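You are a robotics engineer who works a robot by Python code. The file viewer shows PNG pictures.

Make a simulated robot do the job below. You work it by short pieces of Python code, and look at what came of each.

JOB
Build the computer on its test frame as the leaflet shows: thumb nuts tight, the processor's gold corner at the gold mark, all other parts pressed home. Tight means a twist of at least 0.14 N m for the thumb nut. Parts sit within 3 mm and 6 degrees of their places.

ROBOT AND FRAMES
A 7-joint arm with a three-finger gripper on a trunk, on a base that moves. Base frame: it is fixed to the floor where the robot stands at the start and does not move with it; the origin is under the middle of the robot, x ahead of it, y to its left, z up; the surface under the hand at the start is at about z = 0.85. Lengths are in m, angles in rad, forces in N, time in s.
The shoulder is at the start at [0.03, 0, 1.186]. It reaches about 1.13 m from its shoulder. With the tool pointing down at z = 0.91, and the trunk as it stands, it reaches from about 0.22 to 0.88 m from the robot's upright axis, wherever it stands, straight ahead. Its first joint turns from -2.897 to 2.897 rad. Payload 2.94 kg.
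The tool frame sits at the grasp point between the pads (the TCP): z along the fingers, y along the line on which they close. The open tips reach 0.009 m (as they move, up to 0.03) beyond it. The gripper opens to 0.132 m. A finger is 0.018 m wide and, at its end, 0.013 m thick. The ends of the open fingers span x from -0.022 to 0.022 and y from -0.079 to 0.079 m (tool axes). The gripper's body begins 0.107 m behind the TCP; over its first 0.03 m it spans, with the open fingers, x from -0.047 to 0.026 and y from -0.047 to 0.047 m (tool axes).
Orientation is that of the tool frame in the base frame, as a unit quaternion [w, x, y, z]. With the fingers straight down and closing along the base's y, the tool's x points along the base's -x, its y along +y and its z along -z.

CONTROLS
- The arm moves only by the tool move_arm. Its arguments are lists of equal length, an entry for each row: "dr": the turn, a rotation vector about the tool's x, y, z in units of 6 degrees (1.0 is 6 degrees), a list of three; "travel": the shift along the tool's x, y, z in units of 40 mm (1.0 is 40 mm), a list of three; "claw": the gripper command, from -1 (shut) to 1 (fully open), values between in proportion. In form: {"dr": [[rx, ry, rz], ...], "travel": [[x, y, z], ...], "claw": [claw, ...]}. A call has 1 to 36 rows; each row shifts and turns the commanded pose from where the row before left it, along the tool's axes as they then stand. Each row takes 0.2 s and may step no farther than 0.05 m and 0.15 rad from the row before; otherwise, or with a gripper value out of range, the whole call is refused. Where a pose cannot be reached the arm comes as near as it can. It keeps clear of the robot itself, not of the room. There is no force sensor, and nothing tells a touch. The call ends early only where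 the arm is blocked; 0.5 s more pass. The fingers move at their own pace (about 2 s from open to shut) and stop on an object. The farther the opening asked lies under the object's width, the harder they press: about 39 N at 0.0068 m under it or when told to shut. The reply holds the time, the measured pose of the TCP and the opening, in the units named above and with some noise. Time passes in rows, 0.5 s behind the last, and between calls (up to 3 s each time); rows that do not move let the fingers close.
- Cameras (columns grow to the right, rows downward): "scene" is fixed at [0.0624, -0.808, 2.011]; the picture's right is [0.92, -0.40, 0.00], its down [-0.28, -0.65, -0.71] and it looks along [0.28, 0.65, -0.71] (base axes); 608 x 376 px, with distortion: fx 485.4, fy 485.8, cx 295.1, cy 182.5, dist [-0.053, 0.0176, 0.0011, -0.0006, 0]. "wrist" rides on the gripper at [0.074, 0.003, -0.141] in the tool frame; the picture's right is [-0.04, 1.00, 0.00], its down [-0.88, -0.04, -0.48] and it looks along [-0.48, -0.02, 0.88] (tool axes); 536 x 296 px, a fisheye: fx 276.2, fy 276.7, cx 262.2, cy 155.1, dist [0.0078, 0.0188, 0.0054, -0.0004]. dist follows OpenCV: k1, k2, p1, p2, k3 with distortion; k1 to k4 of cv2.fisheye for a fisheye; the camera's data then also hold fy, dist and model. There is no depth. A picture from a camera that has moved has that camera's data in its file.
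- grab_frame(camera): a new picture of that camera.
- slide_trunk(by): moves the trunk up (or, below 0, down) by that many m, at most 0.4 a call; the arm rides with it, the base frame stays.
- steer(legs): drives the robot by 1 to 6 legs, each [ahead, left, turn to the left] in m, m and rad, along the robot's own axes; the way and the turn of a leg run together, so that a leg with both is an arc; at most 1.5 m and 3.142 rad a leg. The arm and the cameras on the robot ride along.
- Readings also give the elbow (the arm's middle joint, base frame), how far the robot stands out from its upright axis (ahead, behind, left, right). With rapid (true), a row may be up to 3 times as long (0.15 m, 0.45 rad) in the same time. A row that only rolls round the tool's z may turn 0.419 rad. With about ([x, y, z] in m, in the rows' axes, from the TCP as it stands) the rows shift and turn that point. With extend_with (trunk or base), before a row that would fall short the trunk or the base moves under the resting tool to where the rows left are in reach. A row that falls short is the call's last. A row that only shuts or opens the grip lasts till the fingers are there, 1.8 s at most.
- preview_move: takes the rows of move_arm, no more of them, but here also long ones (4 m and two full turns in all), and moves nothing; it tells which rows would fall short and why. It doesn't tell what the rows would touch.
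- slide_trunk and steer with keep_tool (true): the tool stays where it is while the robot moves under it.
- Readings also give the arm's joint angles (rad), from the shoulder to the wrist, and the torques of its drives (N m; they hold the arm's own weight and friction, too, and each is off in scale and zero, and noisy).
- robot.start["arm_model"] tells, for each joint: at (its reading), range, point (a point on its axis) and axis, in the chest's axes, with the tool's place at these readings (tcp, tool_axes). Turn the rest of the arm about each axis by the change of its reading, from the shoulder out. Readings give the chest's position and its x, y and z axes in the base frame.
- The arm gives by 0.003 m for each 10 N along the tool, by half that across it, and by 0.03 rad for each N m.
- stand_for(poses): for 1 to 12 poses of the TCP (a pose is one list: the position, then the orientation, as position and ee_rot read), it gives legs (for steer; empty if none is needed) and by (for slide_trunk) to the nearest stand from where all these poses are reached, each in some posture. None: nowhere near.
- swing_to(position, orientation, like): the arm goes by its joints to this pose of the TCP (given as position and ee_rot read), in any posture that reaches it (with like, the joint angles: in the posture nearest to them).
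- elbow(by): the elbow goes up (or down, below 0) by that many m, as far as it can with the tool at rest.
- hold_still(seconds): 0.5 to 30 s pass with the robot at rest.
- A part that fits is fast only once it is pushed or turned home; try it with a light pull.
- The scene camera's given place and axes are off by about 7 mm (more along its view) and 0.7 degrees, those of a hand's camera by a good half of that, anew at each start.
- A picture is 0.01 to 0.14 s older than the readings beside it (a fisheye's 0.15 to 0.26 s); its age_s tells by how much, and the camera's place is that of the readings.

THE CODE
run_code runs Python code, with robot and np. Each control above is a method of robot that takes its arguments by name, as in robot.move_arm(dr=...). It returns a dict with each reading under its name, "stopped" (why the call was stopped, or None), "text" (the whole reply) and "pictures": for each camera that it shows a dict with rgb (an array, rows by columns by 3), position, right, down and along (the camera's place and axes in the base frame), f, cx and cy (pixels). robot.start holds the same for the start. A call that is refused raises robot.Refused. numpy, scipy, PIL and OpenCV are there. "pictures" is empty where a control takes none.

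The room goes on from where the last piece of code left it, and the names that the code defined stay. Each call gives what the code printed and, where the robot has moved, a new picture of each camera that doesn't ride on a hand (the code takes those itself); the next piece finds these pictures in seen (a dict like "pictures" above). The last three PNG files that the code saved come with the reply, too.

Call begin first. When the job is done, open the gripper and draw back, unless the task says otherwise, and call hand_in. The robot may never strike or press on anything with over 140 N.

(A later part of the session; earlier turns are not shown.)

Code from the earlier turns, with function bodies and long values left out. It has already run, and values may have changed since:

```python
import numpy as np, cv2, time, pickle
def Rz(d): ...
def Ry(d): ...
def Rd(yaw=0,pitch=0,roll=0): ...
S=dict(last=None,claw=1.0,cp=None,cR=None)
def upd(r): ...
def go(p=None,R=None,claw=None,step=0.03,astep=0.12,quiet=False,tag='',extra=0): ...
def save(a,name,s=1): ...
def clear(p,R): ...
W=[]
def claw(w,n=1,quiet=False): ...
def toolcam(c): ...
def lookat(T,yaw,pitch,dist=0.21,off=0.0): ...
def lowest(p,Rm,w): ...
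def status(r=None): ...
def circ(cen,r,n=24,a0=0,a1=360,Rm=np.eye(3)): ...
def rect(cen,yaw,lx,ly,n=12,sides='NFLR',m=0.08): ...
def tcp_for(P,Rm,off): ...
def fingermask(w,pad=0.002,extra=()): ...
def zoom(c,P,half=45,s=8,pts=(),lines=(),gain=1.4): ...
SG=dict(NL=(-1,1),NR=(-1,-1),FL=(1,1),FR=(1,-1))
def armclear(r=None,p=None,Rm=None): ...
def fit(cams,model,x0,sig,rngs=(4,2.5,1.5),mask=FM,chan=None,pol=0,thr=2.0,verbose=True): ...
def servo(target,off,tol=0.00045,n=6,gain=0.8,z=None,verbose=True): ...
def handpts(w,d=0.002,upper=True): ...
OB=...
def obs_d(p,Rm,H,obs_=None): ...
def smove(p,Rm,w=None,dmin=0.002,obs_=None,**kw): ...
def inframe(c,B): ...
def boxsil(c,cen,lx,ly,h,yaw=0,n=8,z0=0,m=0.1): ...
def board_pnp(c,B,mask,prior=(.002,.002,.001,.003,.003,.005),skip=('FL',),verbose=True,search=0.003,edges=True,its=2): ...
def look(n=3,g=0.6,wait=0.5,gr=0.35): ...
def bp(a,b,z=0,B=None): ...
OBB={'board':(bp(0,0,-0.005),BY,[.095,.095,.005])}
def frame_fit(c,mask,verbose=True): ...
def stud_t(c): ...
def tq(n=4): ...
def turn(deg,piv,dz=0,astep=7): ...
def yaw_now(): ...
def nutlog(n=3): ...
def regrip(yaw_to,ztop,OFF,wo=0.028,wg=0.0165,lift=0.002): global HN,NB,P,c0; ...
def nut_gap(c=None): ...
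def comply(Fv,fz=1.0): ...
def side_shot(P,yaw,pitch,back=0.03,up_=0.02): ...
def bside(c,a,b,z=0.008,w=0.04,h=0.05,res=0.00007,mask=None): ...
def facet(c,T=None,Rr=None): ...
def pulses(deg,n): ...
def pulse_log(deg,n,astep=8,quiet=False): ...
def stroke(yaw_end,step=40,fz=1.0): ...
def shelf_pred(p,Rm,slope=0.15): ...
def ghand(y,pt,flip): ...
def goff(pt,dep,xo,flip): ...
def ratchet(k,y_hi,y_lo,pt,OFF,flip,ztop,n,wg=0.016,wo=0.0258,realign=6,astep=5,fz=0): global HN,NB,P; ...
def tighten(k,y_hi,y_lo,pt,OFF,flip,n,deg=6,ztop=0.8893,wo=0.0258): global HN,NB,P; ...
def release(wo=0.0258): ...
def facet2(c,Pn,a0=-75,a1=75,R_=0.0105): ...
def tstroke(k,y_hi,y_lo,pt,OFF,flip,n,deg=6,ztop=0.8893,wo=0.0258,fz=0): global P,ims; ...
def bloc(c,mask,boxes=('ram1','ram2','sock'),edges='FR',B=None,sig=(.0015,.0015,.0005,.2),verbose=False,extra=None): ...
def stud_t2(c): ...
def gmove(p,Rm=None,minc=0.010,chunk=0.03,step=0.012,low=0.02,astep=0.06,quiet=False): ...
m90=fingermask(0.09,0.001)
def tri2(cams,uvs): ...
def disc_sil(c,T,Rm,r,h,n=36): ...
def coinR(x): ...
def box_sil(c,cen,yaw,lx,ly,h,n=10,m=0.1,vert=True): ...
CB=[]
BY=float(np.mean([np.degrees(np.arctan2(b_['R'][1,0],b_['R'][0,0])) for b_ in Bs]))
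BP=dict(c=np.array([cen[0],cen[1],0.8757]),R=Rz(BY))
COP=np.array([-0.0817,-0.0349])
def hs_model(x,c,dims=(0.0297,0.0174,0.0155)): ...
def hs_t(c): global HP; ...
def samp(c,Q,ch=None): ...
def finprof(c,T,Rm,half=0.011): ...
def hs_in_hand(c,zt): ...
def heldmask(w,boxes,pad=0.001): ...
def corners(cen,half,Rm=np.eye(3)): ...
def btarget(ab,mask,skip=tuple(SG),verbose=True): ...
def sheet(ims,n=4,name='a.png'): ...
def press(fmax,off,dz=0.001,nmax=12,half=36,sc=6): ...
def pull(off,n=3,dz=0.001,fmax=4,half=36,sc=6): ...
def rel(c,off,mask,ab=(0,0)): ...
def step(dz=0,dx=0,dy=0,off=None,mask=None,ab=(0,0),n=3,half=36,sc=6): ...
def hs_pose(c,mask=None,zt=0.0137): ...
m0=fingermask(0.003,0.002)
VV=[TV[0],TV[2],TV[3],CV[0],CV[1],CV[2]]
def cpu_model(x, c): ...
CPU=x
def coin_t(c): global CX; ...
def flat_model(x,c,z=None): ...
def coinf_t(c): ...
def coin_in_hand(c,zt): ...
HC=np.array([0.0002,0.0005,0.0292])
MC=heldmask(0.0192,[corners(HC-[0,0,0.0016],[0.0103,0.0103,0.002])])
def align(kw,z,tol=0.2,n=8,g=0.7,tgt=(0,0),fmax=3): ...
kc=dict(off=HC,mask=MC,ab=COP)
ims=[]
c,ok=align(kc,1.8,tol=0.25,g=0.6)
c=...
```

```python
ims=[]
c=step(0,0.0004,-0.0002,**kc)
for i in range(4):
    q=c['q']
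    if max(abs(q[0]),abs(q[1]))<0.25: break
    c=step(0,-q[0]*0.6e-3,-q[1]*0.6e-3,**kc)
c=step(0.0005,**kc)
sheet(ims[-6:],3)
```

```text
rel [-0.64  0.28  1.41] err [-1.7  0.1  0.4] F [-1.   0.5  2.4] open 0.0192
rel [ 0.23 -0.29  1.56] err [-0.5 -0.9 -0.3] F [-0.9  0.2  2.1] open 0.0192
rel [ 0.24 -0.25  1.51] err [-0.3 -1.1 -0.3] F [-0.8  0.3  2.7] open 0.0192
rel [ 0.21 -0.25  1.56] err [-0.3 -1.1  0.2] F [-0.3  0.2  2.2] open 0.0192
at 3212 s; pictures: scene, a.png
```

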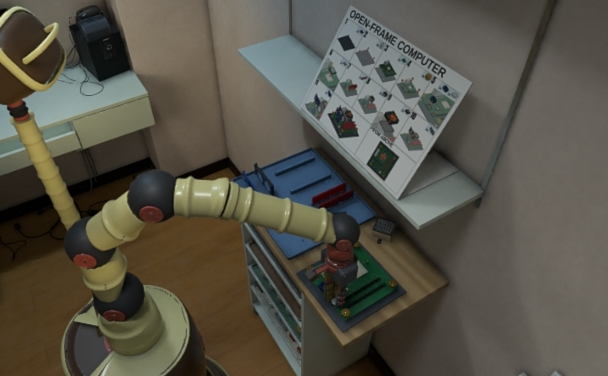

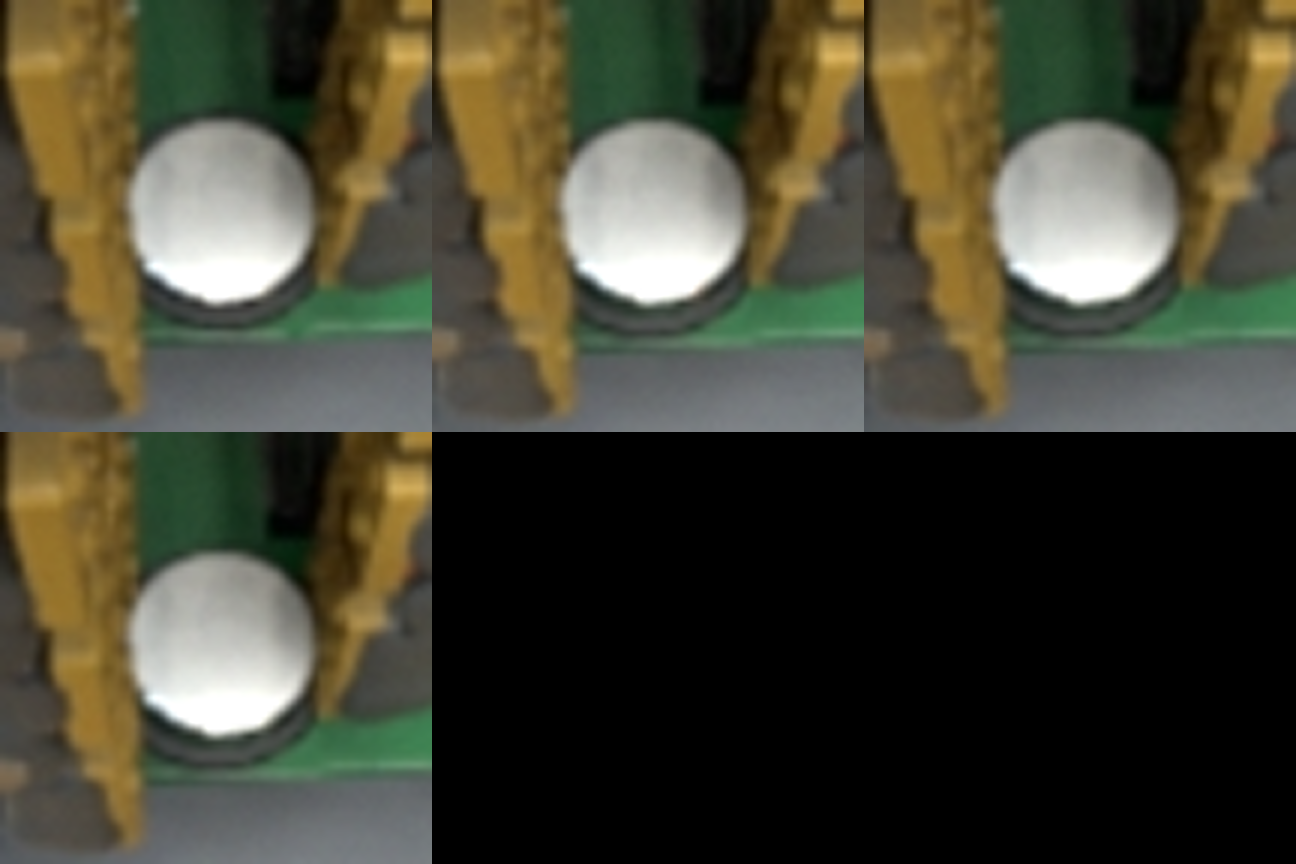

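```python
ims=[];step(-0.0003,**kc)
claw(0.0228,quiet=True);c=step(0,**kc)
go(S['cp']+[0,0,0.012],step=0.003,quiet=True);claw(0.05,quiet=True);c=look(6)
m50=fingermask(0.05,0.001)
def coin_pose(c,mask,z=0.0032):
    B_=board_pnp(c,BP,mask,skip=tuple(SG),edges='NFLR',verbose=False);cb=inframe(c,B_)
    x=fit([cb],lambda x,c:circ(np.array([x[0],x[1],z]),x[2],36),[*COP,0.0099],[.001,.001,.0003],mask=mask,rngs=(3,2,1.5),chan=[1,0.3,0.3],verbose=False)
    return ((x-[*COP,0])*1e3).round(2),cb
q,cb=coin_pose(c,m50);print(q)
sheet([ims[1],zoom(cb,np.array([*COP,0.002]),24,9,gain=1.6)],2)
```

```text
rel [ 0.27 -0.27  1.51] err [-0.3 -1.1 -0.1] F [-0.5  0.1  2.4] open 0.0192
rel [ 0.3  -0.12  1.2 ] err [-0.3 -1.1 -0.4] F [-0.5  0.2  1.3] open 0.0224
[-0.08  0.01  9.98]
at 3217 s; pictures: scene, a.png
```

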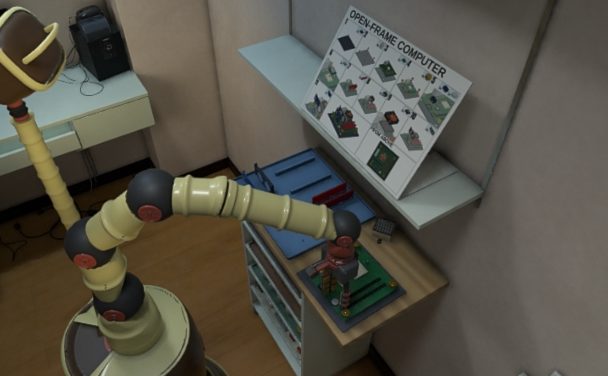

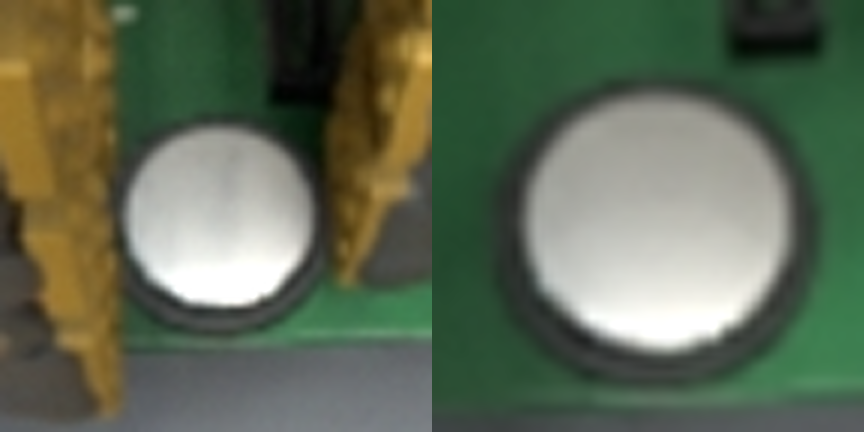

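```python
TIP=np.array([0,0,0.0283]);claw(0.0,quiet=True);look()
c,ok=servo(btarget(COP,m0),TIP,tol=0.0006,z=0.8757+0.0032+0.003,n=3)
ims=[];kt=dict(off=TIP,mask=m0,ab=COP)
for i in range(12):
    c=step(0.001 if i<6 else 0.002,**kt)
    if c['F'][2]>19: break
go(S['cp']+[0,0,0.018],step=0.004,quiet=True);claw(0.05,quiet=True);c=look(6);q,cb=coin_pose(c,m50);print(q)
sheet(ims[-3:]+[zoom(cb,np.array([*COP,0.002]),24,9,gain=1.6)])
```

```text
z 0.8743 yaw hand-board -0.21  servo d [-0.88 -0.19 -6.04]
   z 0.8741 yaw hand-board -0.14  servo d [ 0.26  0.92 -1.7 ]
   z 0.8749 yaw hand-board -0.19  servo d [-0.17 -0.05 -0.75]
rel [0.28 0.1  6.67] err [ 0.2  0.  -0. ] F [-0.1  0.5 -0. ] open 0.0
rel [ 0.32 -0.11  5.63] err [-0.2 -0.3  0.2] F [ 0.1 -0.   0.2] open 0.0
rel [-0.25  0.25  4.4 ] err [-0.5  0.  -0.4] F [-0.5  0.2  0.1] open 0.0
rel [-0.12  0.08  3.87] err [0.1 0.9 0.2] F [0.2 0.2 0. ] open 0.0
rel [-0.03  0.13  2.48] err [ 1.1  0.1 -0.2] F [-0.1  0.2 -0. ] open 0.0
rel [0.1  0.17 1.47] err [ 0.7  0.2 -0.4] F [ 0.3 -0.2 -0. ] open 0.0
rel [-0.21  0.06  1.49] err [0.4 0.2 1.2] F [-3.   0.6  4.8] open 0.0
rel [-0.17  0.05  1.45] err [1.  0.5 3.9] F [-3.5  0.9  9.2] open 0.0
rel [-0.17  0.08  1.34] err [ 0.4 -0.5  6. ] F [-4.8  1.1 13.6] open 0.0
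rel [-0.17  0.05  1.35] err [ 0.4 -0.5  7.9] F [-5.8  1.4 17.3] open 0.0
rel [-0.16  0.04  1.24] err [ 0.4 -0.5  9.9] F [-7.7  1.6 21.9] open 0.0
[-0.5   0.13  9.96]
at 3235 s; pictures: scene, a.png
```

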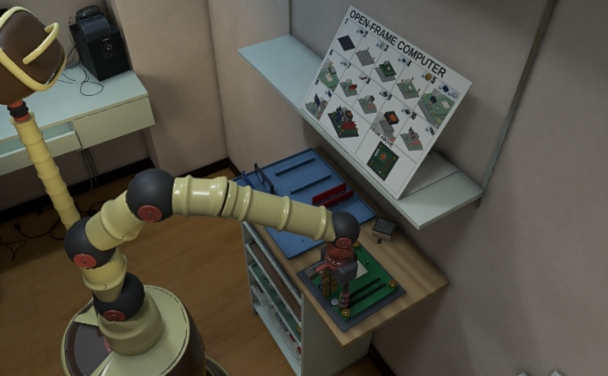

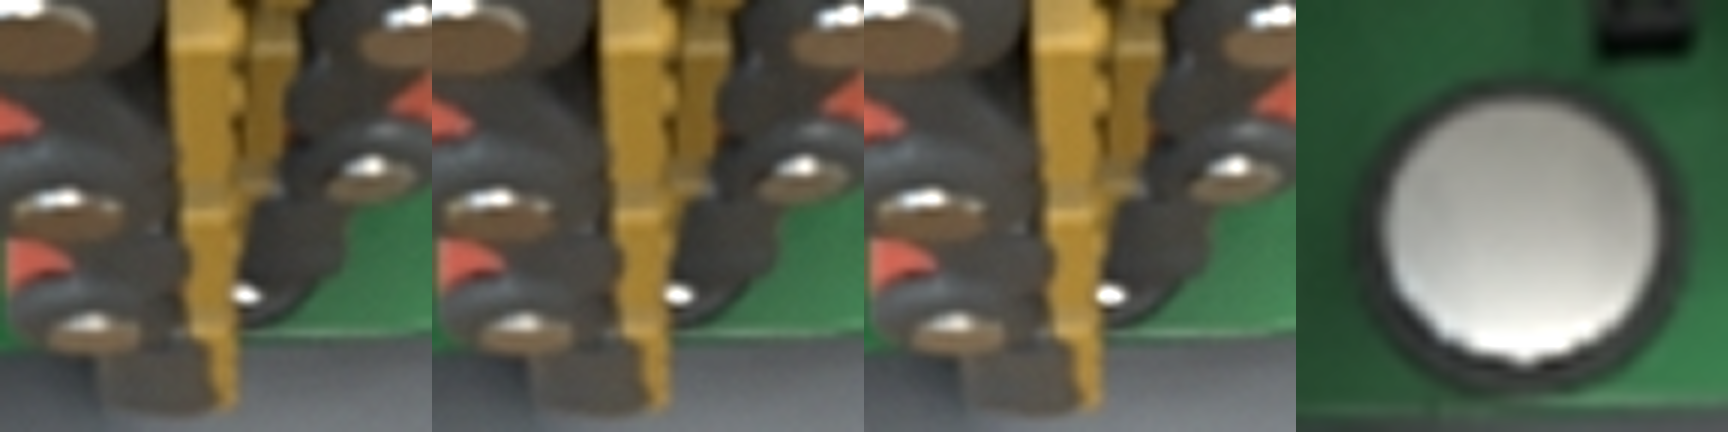

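```python
claw(0.09,quiet=True);KV=[]
T=bp(*COP,0.002)
go(S['cp']+[0,0,0.03],quiet=True)
for yw,pt,d in((9,35,0.21),(70,10,0.215),(-60,10,0.215)):
    p,Rm=lookat(T,yw,pt,d,12);print(lowest(p,Rm,0.09),clear(p,Rm))
    assert lowest(p,Rm,0.09)>0.895
    gmove(p+[0,0,0.02],Rm,chunk=0.1,step=0.03,astep=0.12,quiet=True);gmove(p,Rm,quiet=True);c=look(8)
    B_=board_pnp(c,BP,m90,skip=tuple(SG),edges='NFLR');KV.append(inframe(c,B_));gmove(p+[0,0,0.02],Rm,quiet=True)
sheet([zoom(cb,np.array([*COP,0.002]),22,12,gain=1.6) for cb in KV],3)
```

```text
0.9028565773457305 0.24623189238062904
board d mm [-0.44 -0.8   0.37] deg [-0.02  0.02  0.03] blobs 13 med 0.51
0.9206600291070355 0.10570708911406775
board d mm [ 0.47  0.04 -0.57] deg [ 0.02  0.03 -0.17] blobs 16 med 0.41
0.9206600291070355 0.10882122665105841
board d mm [ 0.14 -0.2   0.14] deg [-0.27  0.33 -0.15] blobs 12 med 0.64
at 3256 s; pictures: scene, a.png
```

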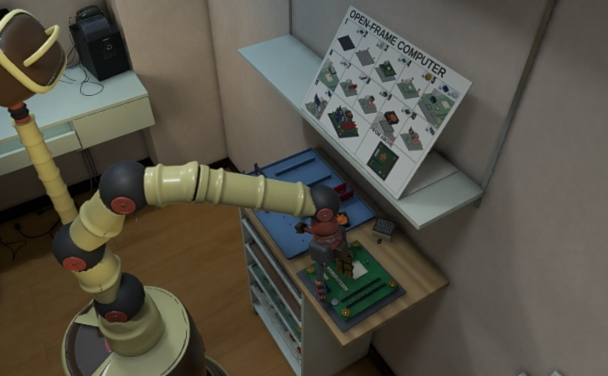

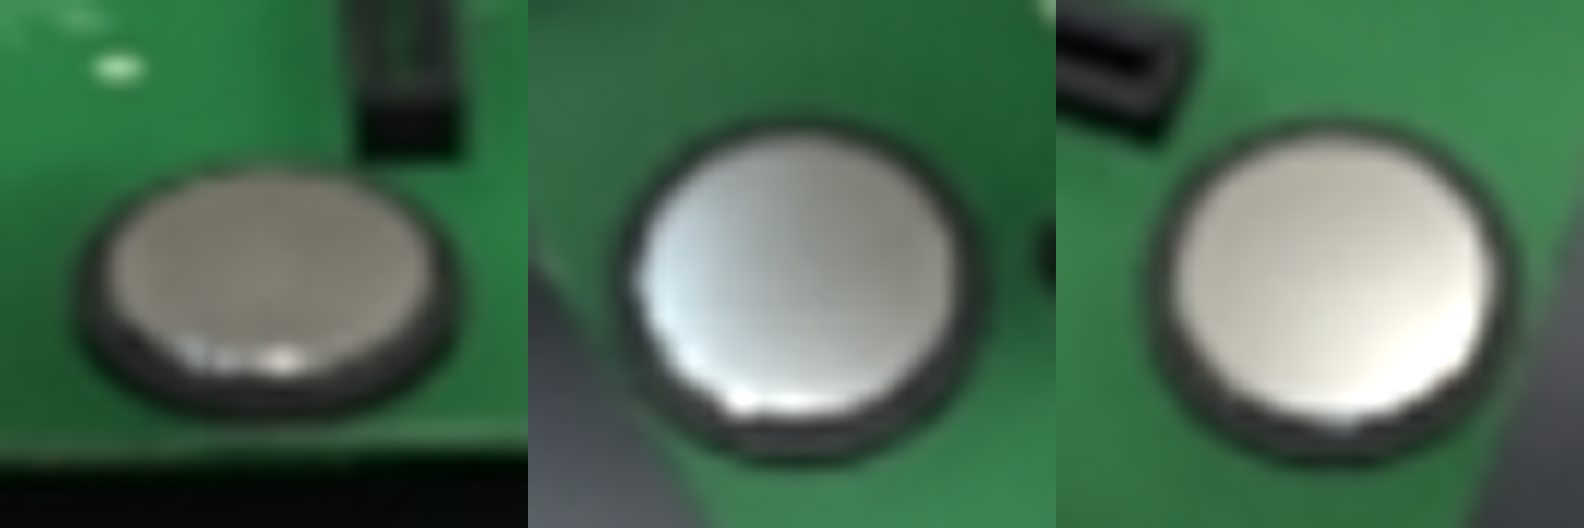

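```python
xc=fit(KV,lambda x,c:circ(x[:3],x[3],36),[*COP,0.003,0.0099],[.001,.001,.002,.0003],mask=None,rngs=(2,1.5),chan=[1,0,0.5])
def ring_sil(x,c):
    d=np.array([x[0],x[1],0])-c['position'];az=np.degrees(np.arctan2(d[1],d[0]))
    return np.vstack([circ(np.array([x[0],x[1],x[2]]),x[3],18,az-85,az+85),circ(np.array([x[0],x[1],0]),x[3],18,az+95,az+265)])
xr=fit(KV,ring_sil,[*COP,0.002,0.0121],[.001,.001,.002,.0003],mask=None,rngs=(1.5,1.2),chan=[-1,1,0])
sheet([zoom(cb,np.array([*COP,0.002]),22,12,gain=1.6,pts=np.vstack([circ(xc[:3],xc[3],18)[:,:3],ring_sil(xr,cb)[::2,:3]])) for cb in KV],3)
print([hs_pose(W[-i],m90) for i in(1,2,3)])
```

```text
fit [-0.0818, -0.0348, 0.0027, 0.01] n 108 med 0.12
fit [-0.0817, -0.0348, 0.0016, 0.0122] n 108 med 0.08
[(np.float64(0.01), np.float64(-0.09)), (np.float64(0.19), np.float64(-1.82)), (np.float64(0.87), np.float64(3.92))]
at 3256 s; pictures: a.png
```

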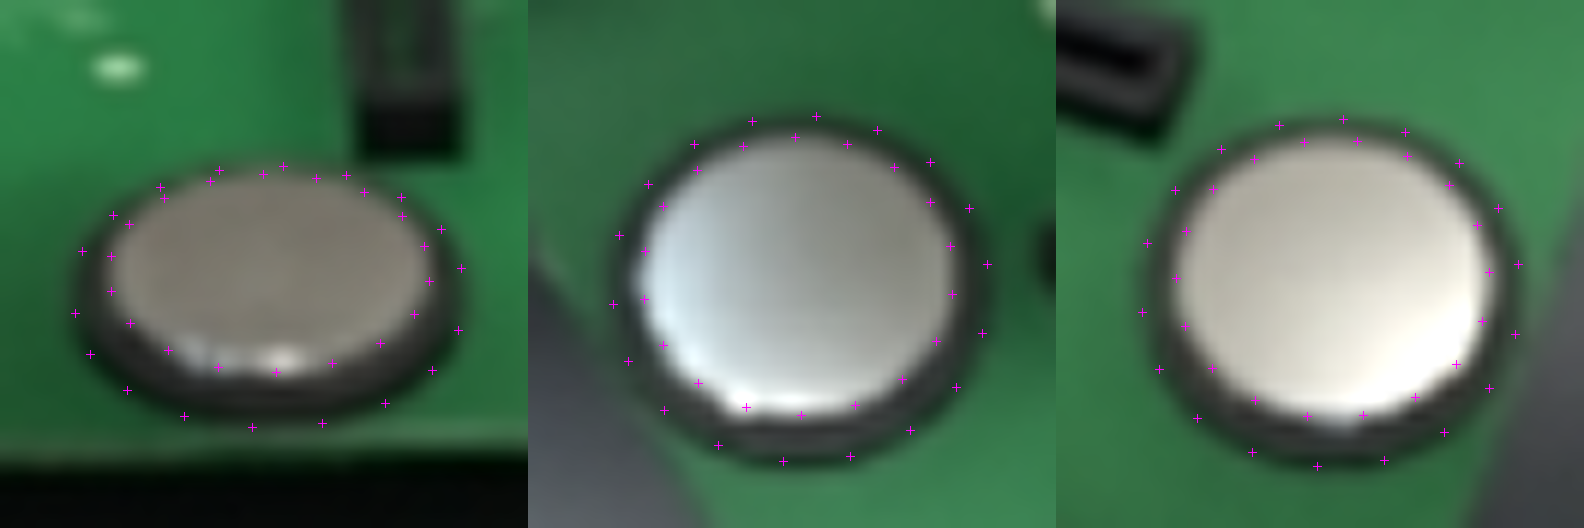

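```python
TIP=np.array([0,0,0.0268]);Rm=Rd(BY,0)
gmove(tcp_for(bp(*COP,0.05),Rm,TIP),Rm,chunk=0.1,step=0.03,astep=0.12,quiet=True);claw(0.0,quiet=True)
gmove(tcp_for(bp(*COP,0.012),Rm,TIP),Rm,quiet=True);look()
c,ok=servo(btarget(COP,m0),TIP,tol=0.0006,z=0.8757+0.005,n=3)
ims=[];kt=dict(off=TIP,mask=m0,ab=COP)
for i in range(8):
    c=step(0.0007,**kt)
    if c['F'][2]>2: break
step(0,0.001,0,**kt);step(0,0.001,0,**kt)
go(S['cp']+[0,0,0.016],step=0.004,quiet=True);claw(0.05,quiet=True);c=look(6);q,cb=coin_pose(c,m50,0.0027);print(q)
```

```text
z 0.8748 yaw hand-board 0.18  servo d [ 0.24  0.68 -7.27]
   z 0.8751 yaw hand-board 0.36  servo d [-0.53  0.04 -1.95]
   z 0.8750 yaw hand-board 0.18  servo d [-0.46 -0.04  0.12]
rel [ 0.63 -0.16  5.01] err [ 0.2  0.1 -0.4] F [-0.1  0.   0. ] open 0.0
rel [ 0.67 -0.18  4.27] err [ 0.8  0.9 -1. ] F [ 0.3  0.  -0.4] open 0.0
rel [-0.36 -0.27  3.34] err [-1.6  0.2  0.1] F [0.2 0.1 0.1] open 0.0
rel [-0.26 -0.41  2.96] err [-1.5  0.2  0.4] F [-0.2  0.   1.2] open 0.0
rel [-0.26 -0.4   2.9 ] err [-1.5  0.2  1.1] F [-0.8  0.3  2.3] open 0.0
rel [-0.25 -0.39  2.89] err [-2.5  0.   1.1] F [-1.   0.1  2.5] open 0.0
rel [ 0.82 -0.21  2.75] err [-1.5 -0.3  1.1] F [-2.  0.  3.] open 0.0
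[-0.19  0.04 10.02]
at 3275 s; pictures: scene
```

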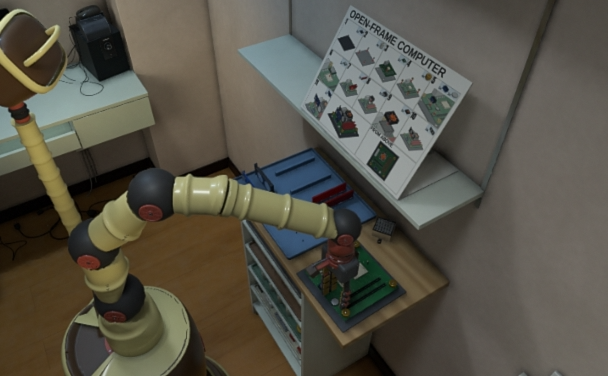

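```python
OBB['coin']=(bp(*COP,0.0016),BY,[0.0122,0.0122,0.0016])
claw(0.09,quiet=True);go(S['cp']+[0,0,0.04],quiet=True)
T=bp(0.03,0.014,0.003);SV=[]
for yw,pt,d in((9,30,0.24),(9,12,0.235),(-50,22,0.235),(60,22,0.24)):
    p,Rm=lookat(T,yw,pt,d,12);print(lowest(p,Rm,0.09),clear(p,Rm))
    if lowest(p,Rm,0.09)<0.915 or clear(p,Rm)<0.015: print('skip');continue
    gmove(p,Rm,chunk=0.05,step=0.03,astep=0.12,quiet=True);c=look(8)
    B_=board_pnp(c,BP,m90,skip=tuple(SG),edges='NFLR');SV.append(inframe(c,B_))
sheet([zoom(cb,np.array([.03,.014,0.003]),42,8,gain=1.2) for cb in SV+[CB[3]]],3)
```

```text
0.9276868932878534 0.13377805314206725
board d mm [ 0.95 -0.31 -0.3 ] deg [-0.05  0.12 -0.08] blobs 14 med 0.34
0.9383471393289906 0.041128298642316416
board d mm [ 0.27 -0.34  0.34] deg [ 0.09 -0.46  0.06] blobs 11 med 0.30
0.931153124685996 0.05018579549817827
board d mm [ 0.6  -0.48 -1.03] deg [ 0.07  0.36 -0.09] blobs 17 med 0.50
0.9350719657825677 0.04991704107976076
board d mm [-0.12  0.05  0.3 ] deg [-0.15 -0.45 -0.14] blobs 14 med 0.42
at 3298 s; pictures: scene
```

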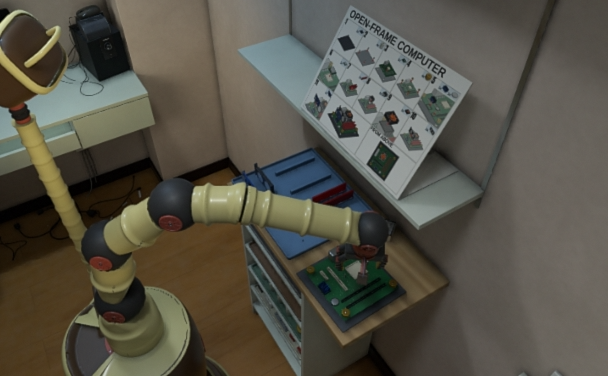

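```python
sheet([zoom(cb,np.array([.03,.014,0.003]),42,6,gain=1.2) for cb in SV+[CB[3]]],3)
```

```text
at 3298 s; pictures: a.png
```

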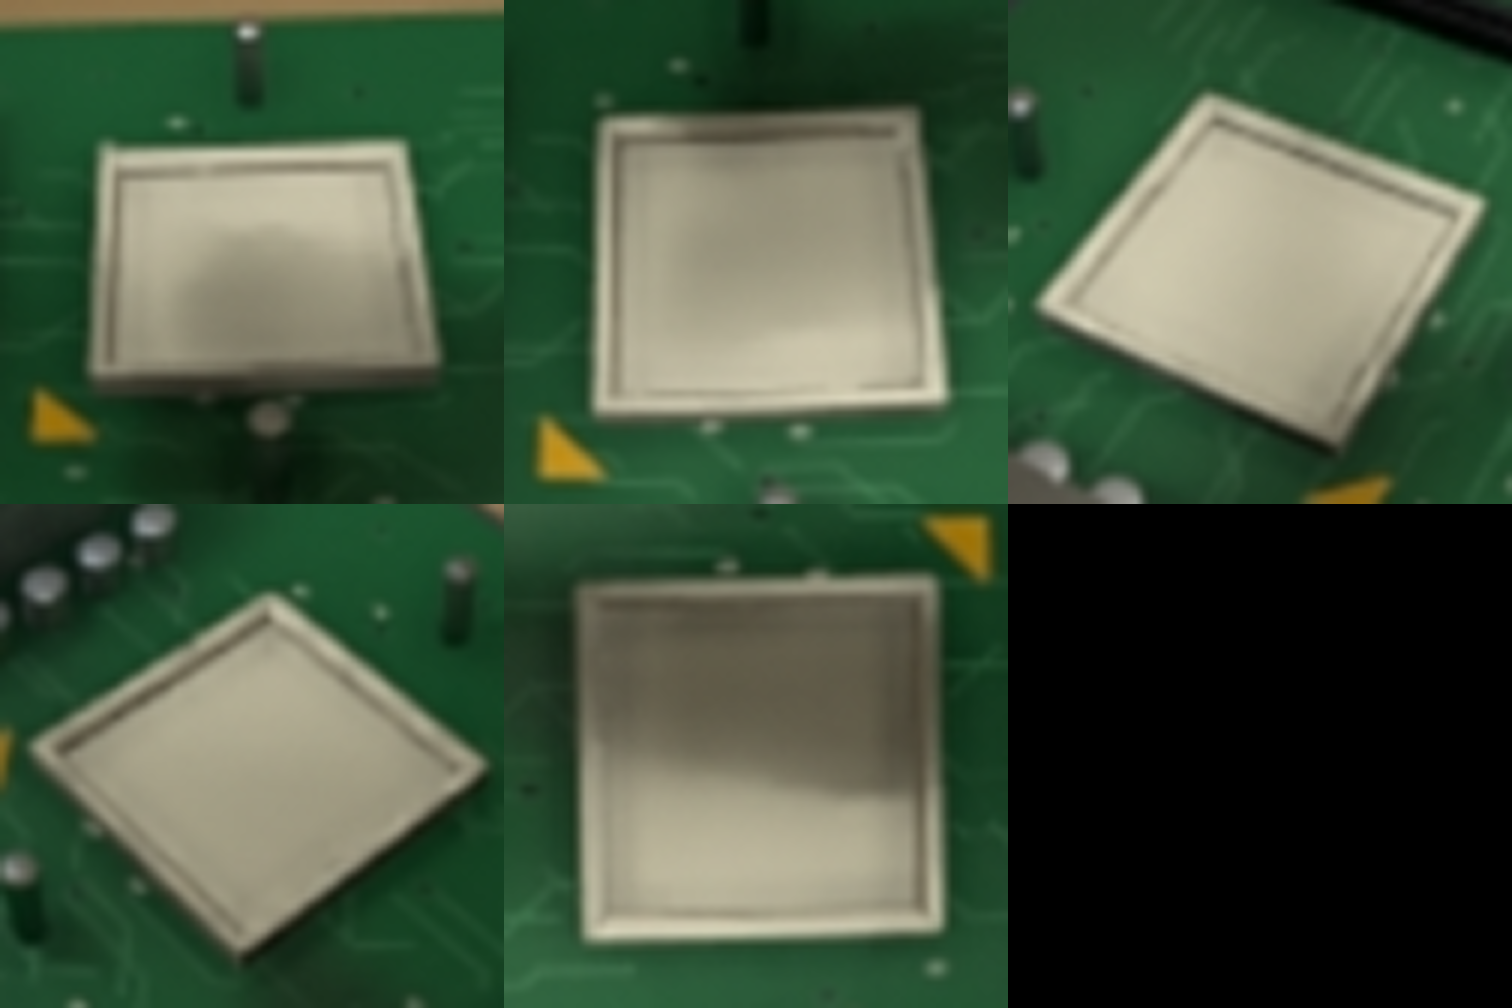

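```python
cams=SV+[CB[0],CB[3]]
def sock_top(x,c):
    q=c['position']-np.array([x[0],x[1],0]);sd=''.join(s for s,vis in(('N',q[0]<-x[3]/2),('F',q[0]>x[3]/2),('L',q[1]>x[3]/2),('R',q[1]<-x[3]/2)) if not vis)
    return rect([x[0],x[1],x[2]],0,x[3],x[3],14,sd)
xs=fit(cams,sock_top,[0.0298,0.0139,0.0045,0.047],[.001,.001,.001,.001],mask=None,rngs=(2,1.5),chan=[1,0,0.5])
def prof(c,p0,dirv,along,L=0.03,r=0.006,ch=[1/3]*3):
    s=np.arange(-r,r,0.0001);Q=np.array(p0)+s[:,None,None]*np.array(dirv)+np.linspace(-L/2,L/2,41)[None,:,None]*np.array(along);return s,samp(c,Q,ch).mean(1)
for j,c in enumerate(cams):
    out=[]
    for nm,d_,al in(('F',[1,0,0],[0,1,0]),('N',[-1,0,0],[0,1,0]),('L',[0,1,0],[1,0,0]),('R',[0,-1,0],[1,0,0])):
        s,pf=prof(c,xs[:3]+np.array(d_)*0.0205,d_,al);m_=(s>-0.004)&(s<0.0018);i=np.argmin(np.where(m_,pf-np.polyval(np.polyfit(s[m_],pf[m_],1),s),999))
        v=xs[:3]+np.array(d_)*0.0205-c['position'];out.append('%s %.1f (tan %.2f)'%(nm,20.5+s[i]*1e3,v@d_/-v[2]))
    print(j,out)
x=fit(VV[:5],lambda x,c:np.vstack([rect([x[0],x[1],x[2]],x[3],x[4],x[4],10)]),[*CPU[:2],0.8694,7,0.0297],[.001,.001,.001,1,.001],mask=m90,rngs=(2,1.5),chan=[1,0,0]);LID=x
def sub_far(x,c):
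    q=Rz(x[3]).T@(c['position']-np.array([x[0],x[1],0]));sd=''.join(s for s,vis in(('N',q[0]<-.02),('F',q[0]>.02),('L',q[1]>.02),('R',q[1]<-.02)) if not vis)
    return rect(x[:3],x[3],x[4],x[4],10,sd)
x=fit(VV[:5],sub_far,[*CPU[:2],0.8653,7,0.040],[.001,.001,.001,1,.001],mask=m90,rngs=(2,1.5),chan=[0,0.3,1])
x=fit(VV,lambda x,c:boxsil(c,x[:2],0.040,0.040,x[4],x[3],10,x[2]-x[4]),[*CPU[:2],0.8653,7,0.002],[.001,.001,.001,1,.001],mask=m90,rngs=(2,1.5),chan=[0,0.3,1])
```

```text
fit [0.0299, 0.0139, 0.0044, 0.0471] n 210 med 0.13
0 ['F 18.8 (tan 1.19)', 'N 22.2 (tan -0.94)', 'L 20.8 (tan 0.09)', 'R 20.3 (tan 0.16)']
1 ['F 19.2 (tan 0.64)', 'N 21.1 (tan -0.44)', 'L 20.7 (tan 0.07)', 'R 20.5 (tan 0.13)']
2 ['F 19.8 (tan 0.51)', 'N 21.0 (tan -0.29)', 'L 21.1 (tan -0.58)', 'R 19.3 (tan 0.81)']
3 ['F 19.0 (tan 0.62)', 'N 21.2 (tan -0.40)', 'L 19.2 (tan 0.72)', 'R 20.7 (tan -0.50)']
4 ['F 20.2 (tan 0.21)', 'N 20.7 (tan -0.03)', 'L 20.2 (tan 0.34)', 'R 20.2 (tan -0.16)']
5 ['F 20.2 (tan 0.22)', 'N 20.4 (tan -0.02)', 'L 20.5 (tan 0.14)', 'R 20.0 (tan 0.06)']
fit [0.496, 0.1313, 0.8687, 7.3658, 0.0304] n 179 med 0.15
fit [0.496, 0.1313, 0.8638, 6.8164, 0.04] n 85 med 0.23
fit [0.4959, 0.1312, 0.864, 6.5764, 0.0015] n 200 med 0.35
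at 3298 s; pictures: none, as the robot has not moved
```

```python
SKP=np.array([0.0299,0.0139])
CY=6.9;Rg=Rd(CY,2);OFF=np.array([-0.003,0.0004,0.0254]);LP=np.array([0.496,0.1313,0.8687])
ob={q:v for q,v in OB.items() if q!='cpu'}
gmove([0.45,-0.08,0.975],Rd(10,10),chunk=0.08,step=0.03,astep=0.12,quiet=True)
gmove([0.45,0.125,0.955],Rd(CY,5),chunk=0.15,step=0.03,astep=0.12);claw(0.037,quiet=True);look()
upd(robot.elbow(by=-0.05));look()
smove(tcp_for(LP+[-0.008,0,0.02],Rg,OFF),Rg,obs_=OB);m37=fingermask(0.037,0.001)
CX=np.array([*LP[:2],CY])
def cpu_edges(x,c,zt=0.8687):
    return np.vstack([rect([x[0],x[1],zt],x[2],0.0301,0.0301,10,'FLR'),rect([x[0],x[1],zt-0.0048],x[2],0.040,0.040,10,'LR'),rect([x[0],x[1],zt-0.0066],x[2],0.040,0.040,12,'N')])
def cpu_t(c):
    global CX
    CX=fit([c],cpu_edges,CX,[.001,.001,1],mask=m37,rngs=(2.5,1.5),chan=[1,0,0.5],verbose=False);return np.array([*CX[:2],0.8687])
c,ok=servo(cpu_t,OFF,tol=0.0006,z=0.8687+0.009,n=4);print(CX);status()
save(zoom(c,LP,48,8,gain=1.6,pts=cpu_edges(CX,c)[:,:3]),'a.png')
```

```text
gmove min clear 0.060   q [-0.234, -0.103, 0.628, 1.412, -0.016, 1.112, 0.119] elbow [0.0305, 0.0271, 1.3346] chest z 0.9396 shelf clear 0.060
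fingers 14.6 mm from cpu; gmove min clear 0.016   q [-0.222, -0.147, 1.023, 1.004, 0.002, 1.218, 0.099] elbow [0.0731, 0.0385, 1.2716] chest z 0.9405 shelf clear 0.016
  servo d [  9.71   0.73 -13.07]
  servo d [ 1.94 -0.04 -2.55]
  servo d [-0.04  0.38 -0.48]
[0.4964 0.1308 7.1063]
  q [-0.218, -0.113, 1.023, 0.988, 0.002, 1.201, 0.098] elbow [0.0828, 0.0375, 1.2696] chest z 0.9392 shelf clear 0.013
at 3314 s; pictures: scene, a.png
```

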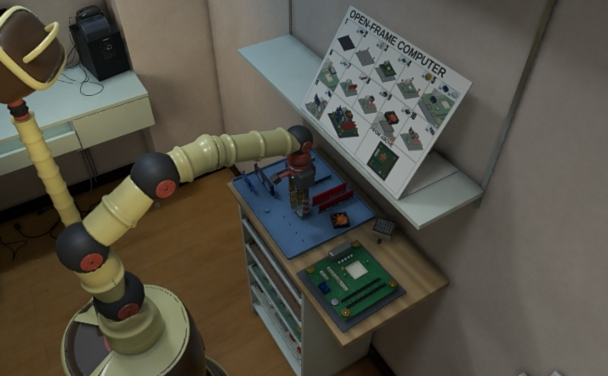

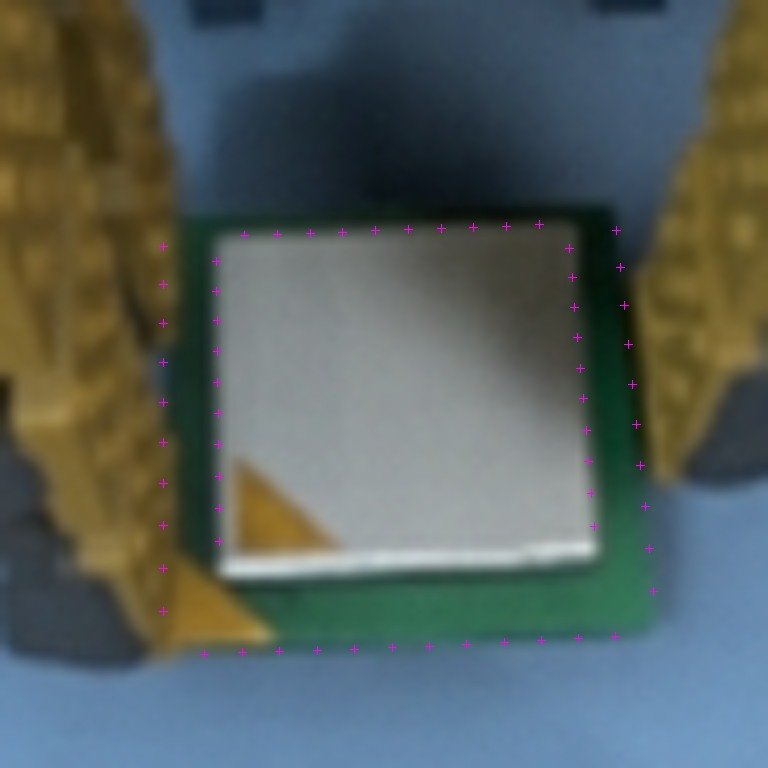

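```python
go(S['cp']+[0,0,-0.006],Rd(7.0,2),step=0.003,quiet=True)
c0,ok=servo(cpu_t,OFF,tol=0.0005,z=0.8687+0.0003,n=4);c0=look(6);cpu_t(c0);T0=c0['tR'].T@(np.array([*CX[:2],0.8687])-c0['tp']);print(CX,T0,c0['F'])
assert abs(T0[2]-0.0254)<0.0009
claw(0.0255);c1=look(6);print(c1['F'])
go(S['cp']+[-0.002,0,0.006],step=0.003,quiet=True);c2=look(6);print(c2['F'],c2['r']['opening']);status()
sheet([zoom(toolcam(c),T0,44,6,gain=1.6) for c in(c0,c1,c2)],3)
```

```text
servo d [ 0.27  0.66 -3.03]
  servo d [-0.03  0.19 -1.35]
  servo d [ 0.15 -0.1  -0.45]
[0.4955 0.1312 7.5168] [-0.0031  0.0003  0.0262] [-0.1529 -0.1174 -0.0986]
claw 0.0255 t=3320 p [0.4911 0.1316 0.8949] open 0.0311  err mm [-0.5  1.1  0.1] deg [-0.13  0.33 -0.08] 
[-0.3721  0.0382 -0.2356]
[ 0.0581  0.072  -0.1417] 0.0311
  q [-0.225, -0.106, 1.019, 0.99, -0.009, 1.204, 0.108] elbow [0.0826, 0.0409, 1.268] chest z 0.9392 shelf clear 0.016
at 3322 s; pictures: scene, a.png
```

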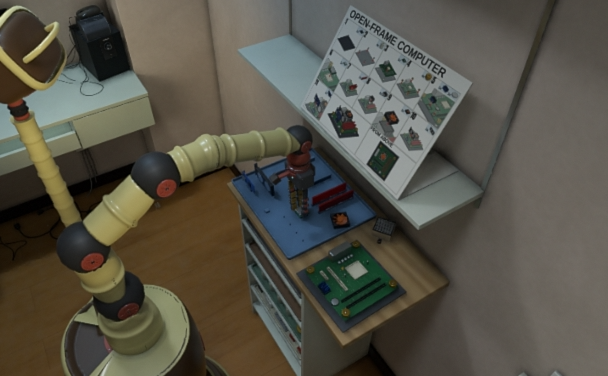

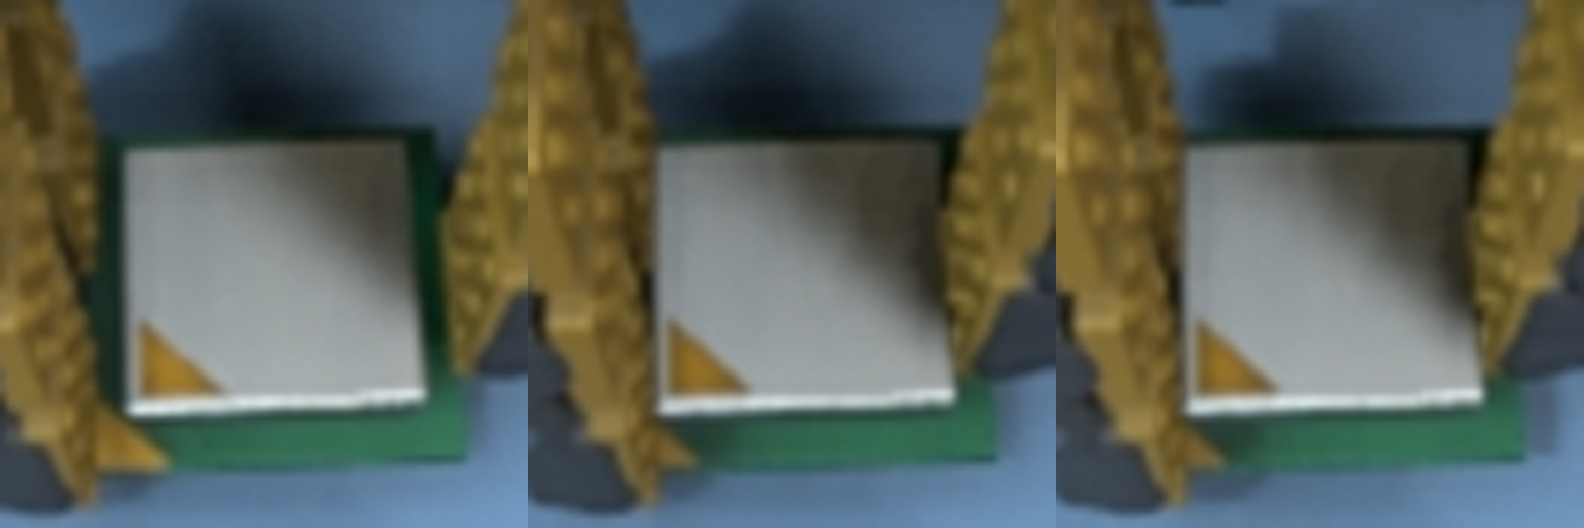

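```python
Rc0=c1['tR'].T@Rz(7.0)
def xform(M,T,R_): return np.c_[M[:,:3]@R_.T+T,M[:,3:]@R_.T]
M_cpu=np.vstack([rect([0,0,0],0,0.0301,0.0301,12,'FLR'),rect([0,0,-0.0048],0,0.040,0.040,12,'F',m=0.15),rect([0,0,-0.0066],0,0.040,0.040,14,'N')[3:],rect([0,0,-0.0048],0,0.040,0.040,24,'R')[:3]])
def inhand(c,M,T,R_,sig=(.001,.001,.0002,1),chan=None,rngs=(2,1.5),mask=None,verbose=True):
    x=fit([toolcam(c)],lambda x,c:xform(M,x[:3],R_@Rz(x[3])),[*T,0],sig,mask=mask,rngs=rngs,chan=chan,verbose=verbose);return x[:3],R_@Rz(x[3])
TCPU,RCPU=inhand(c2,M_cpu,T0,Rc0,chan=[1,0.3,0.5]);print(RCPU.round(3))
del OB['cpu'];OB['cpuped']=([0.496,0.1313,0.858],7,[0.014,0.014,0.004])
gmove(S['cp']+[-0.03,-0.005,0.02],Rd(7,5),step=0.008)
gmove([0.46,0.10,0.965],Rd(7,7),chunk=0.05,step=0.015)
c=look(6);TCPU,RCPU=inhand(c,M_cpu,T0,Rc0,chan=[1,0.3,0.5])
save(zoom(toolcam(c),T0,44,9,gain=1.6,pts=xform(M_cpu,TCPU,RCPU)[:,:3]),'a.png')
```

```text
fit [-0.0033, -0.0001, 0.0261, -0.6156] n 56 med 0.23
[[-0.999 -0.009 -0.033]
 [-0.009  1.    -0.005]
 [ 0.033 -0.005 -0.999]]
gmove min clear 0.030   q [-0.227, -0.257, 1.056, 1.098, -0.007, 1.152, 0.105] elbow [0.0386, 0.0305, 1.281] chest z 0.94 shelf clear 0.051
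gmove min clear 0.054   q [-0.182, -0.298, 1.014, 1.107, -0.005, 1.197, 0.059] elbow [0.0223, 0.0197, 1.2973] chest z 0.94 shelf clear 0.060
fit [-0.0031, 0.0, 0.0261, -0.345] n 58 med 0.19
at 3326 s; pictures: scene, a.png
```

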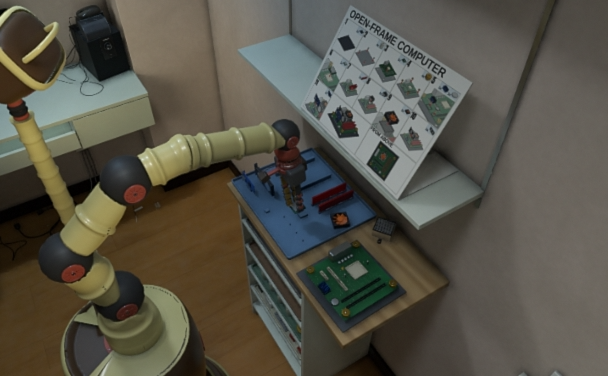

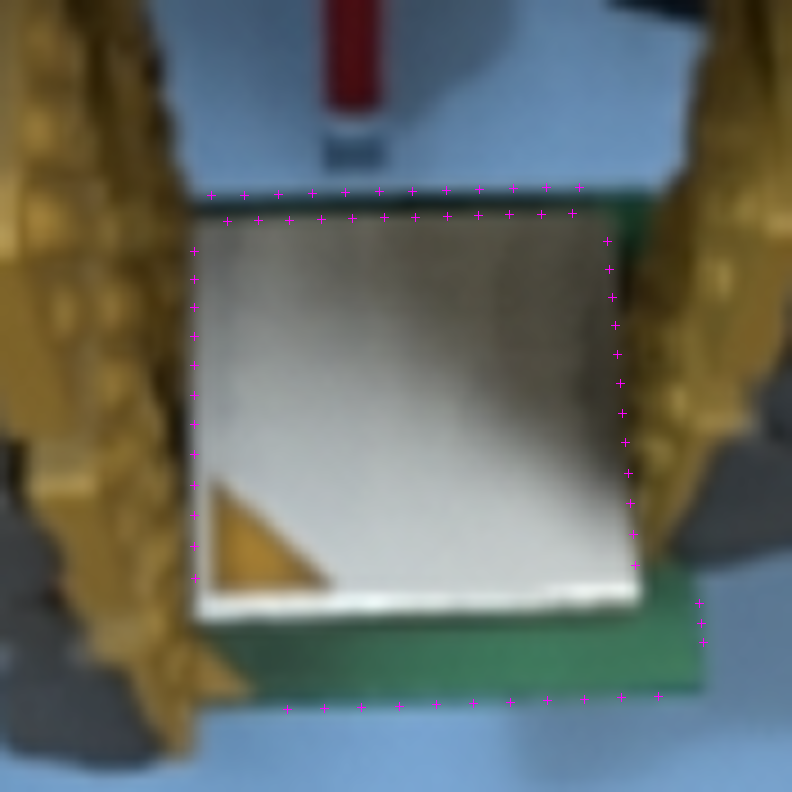

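```python
HPc=TCPU+RCPU@[-0.020,0,-0.0066]
def Rhand(Rpart,tilt=0,yaw=None): return Rz(BY if yaw is None else yaw)@Ry(-tilt)@Rpart.T
MP=heldmask(0.0311,[corners(TCPU+RCPU@[0,0,-0.0035],[0.0205,0.0205,0.0035],RCPU)])
AB=SKP+[-0.020,0]
R1=Rhand(RCPU,9);R2=Rhand(RCPU,3.5)
for Rm,h in((R1,0.03),(R1,0.012),(R2,0.008),(R2,0.0024)):
    p=tcp_for(bp(*AB,h),Rm,HPc);print(round(armclear(None,p,Rm),4),obs_d(p,Rm,handpts(0.0311),OBB))
gmove([0.47,-0.13,0.965],R1,chunk=0.15,step=0.02);upd(robot.elbow(by=-0.04));look()
gmove(tcp_for(bp(*AB,0.026),R1,HPc),R1);look()
gmove(tcp_for(bp(*AB,0.012),R1,HPc),R1)
gmove(tcp_for(bp(*AB,0.009),R2,HPc),R2,step=0.004);look()
kp=dict(off=HPc,mask=MP,ab=AB,half=48,sc=5);ims=[]
c,ok=align(kp,6.5,tol=0.25);print(ok);status()
B_=board_pnp(c,BP,MP,skip=tuple(SG)+('sock',),edges='NFLR');cb=inframe(c,B_);Rr=B_['R'].T@c['tR']@RCPU;print('yaw',np.degrees(np.arctan2(Rr[1,0],Rr[0,0])),'tilt',np.degrees(Rr[2,:2]))
T1,R1_=inhand(c,M_cpu,T0,Rc0,chan=[1,0.3,0.5])
save(zoom(cb,np.array([*SKP,0.008]),50,8,gain=1.4,pts=np.vstack([rect([*SKP,0.0044],0,s_,s_,8)[:,:3] for s_ in(0.0411,0.0471)])),'a.png')
```

```text
0.0368 (np.float64(0.024376863671149652), 'b_pinN')
0.039 (np.float64(0.009084665911332486), 'b_sock')
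0.012 (np.float64(0.005471511114066353), 'b_sock')
0.0143 (np.float64(5.501415747862946e-05), 'b_sock')
gmove min clear 0.078   q [0.267, -0.281, 0.984, 1.124, 0.082, 1.134, -0.459] elbow [0.0166, -0.0286, 1.2939] chest z 0.9353 shelf clear 0.096
gmove min clear 0.038   q [0.264, -0.192, 1.225, 0.723, 0.08, 1.204, -0.449] elbow [0.0733, -0.0438, 1.2376] chest z 0.9386 shelf clear 0.038
gmove min clear 0.040   q [0.264, -0.192, 1.241, 0.733, 0.08, 1.178, -0.452] elbow [0.0774, -0.0445, 1.2377] chest z 0.9386 shelf clear 0.040
gmove min clear 0.013   q [0.243, -0.091, 1.176, 0.688, 0.033, 1.274, -0.415] elbow [0.1034, -0.0489, 1.2324] chest z 0.9389 shelf clear 0.013
rel [-1.39  0.93  9.41] err [-0.3  0.2  0. ] F [-0.1 -0.  -0.5] open 0.0311
rel [-0.44  0.02  6.79] err [-0.1  0.3 -0. ] F [-0.1  0.2 -0.6] open 0.0311
rel [-0.39  0.    6.84] err [-0.5  0.3  0.2] F [-0.4  0.1 -0.8] open 0.0311
rel [ 0.65 -0.27  6.  ] err [-0.1  0.3 -1.2] F [-0.2 -0.4 -0.4] open 0.0311
rel [-0.01  0.4   6.71] err [-1.7  0.8 -0.1] F [-0.1  0.  -0.3] open 0.0311
rel [-0.11  0.42  6.83] err [-1.8  1.   0. ] F [-0.2  0.1 -0.5] open 0.0311
rel [ 0.59 -0.31  6.28] err [0.7 0.5 0.9] F [-0.2  0.2 -0.6] open 0.0311
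rel [-0.    0.54  6.39] err [-0.5  0.3 -1.1] F [-0.  -0.  -0.5] open 0.0311
rel [-0.36 -0.03  6.65] err [-0.9 -0.1 -0.7] F [-0.4  0.  -0.2] open 0.0311
False
  q [0.244, -0.086, 1.175, 0.688, 0.035, 1.269, -0.417] elbow [0.1053, -0.0509, 1.2313] chest z 0.9389 shelf clear 0.014
board d mm [ 0.02 -0.92 -0.86] deg [ 0.09 -0.28  0.06] blobs 11 med 0.47
yaw -0.02499092114024962 tilt [ 3.4382 -0.2516]
fit [-0.0033, 0.0, 0.026, -0.3007] n 50 med 0.13
at 3346 s; pictures: scene, a.png
```

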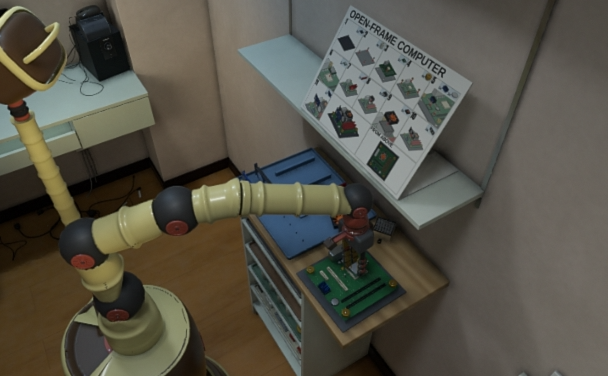

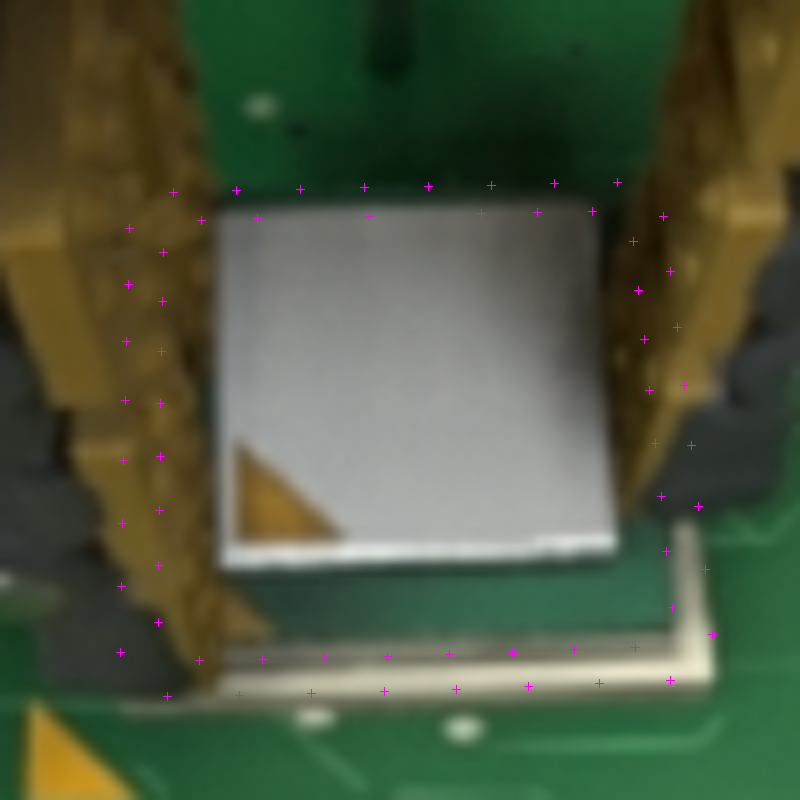

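```python
def lower(kw,zend,fmax=2.5,dz=0.0008,n=12,g=0.4,tgt=(0,0)):
    c=step(0,**kw)
    for i in range(n):
        q=c['q'];c=step(dz,(tgt[0]-q[0])*g*1e-3,(tgt[1]-q[1])*g*1e-3,**kw)
        if c['F'][2]>fmax: print('contact');break
        if c['q'][2]<zend: break
    return c
ims=[];c=lower(kp,1.8,tgt=(0.25,0));sheet(ims[-6:],3)
```

```text
rel [-0.37 -0.03  6.66] err [-0.9 -0.1 -0.7] F [-0.2 -0.3 -0.4] open 0.0311
rel [ 0.6  -0.26  6.03] err [ 1.   0.6 -0.6] F [-0.3  0.1 -0.1] open 0.0311
rel [ 0.31 -0.83  5.21] err [-0.6 -0.5 -1. ] F [-0.1 -0.2 -0.3] open 0.0311
rel [-0.32  0.    4.32] err [-0.6  0.6 -0.8] F [ 0.2 -0.1 -0.8] open 0.0311
rel [-0.12  0.25  3.55] err [-0.8  1.2 -0.5] F [-0.2  0.1 -0.3] open 0.0311
rel [0.91 0.06 3.01] err [ 1.3  0.2 -0.2] F [-0.4 -0.  -0.3] open 0.0311
rel [ 0.77 -0.29  2.4 ] err [ 0.8  0.3 -0.5] F [0.  0.4 0.3] open 0.0311
rel [0.1  0.24 2.31] err [-0.7  1.2  1.3] F [ 0.4 -0.4  2. ] open 0.0311
rel [0.09 0.23 2.18] err [-0.8  1.2  2. ] F [0.1 0.6 3.6] open 0.0311
contact
at 3355 s; pictures: scene, a.png
```

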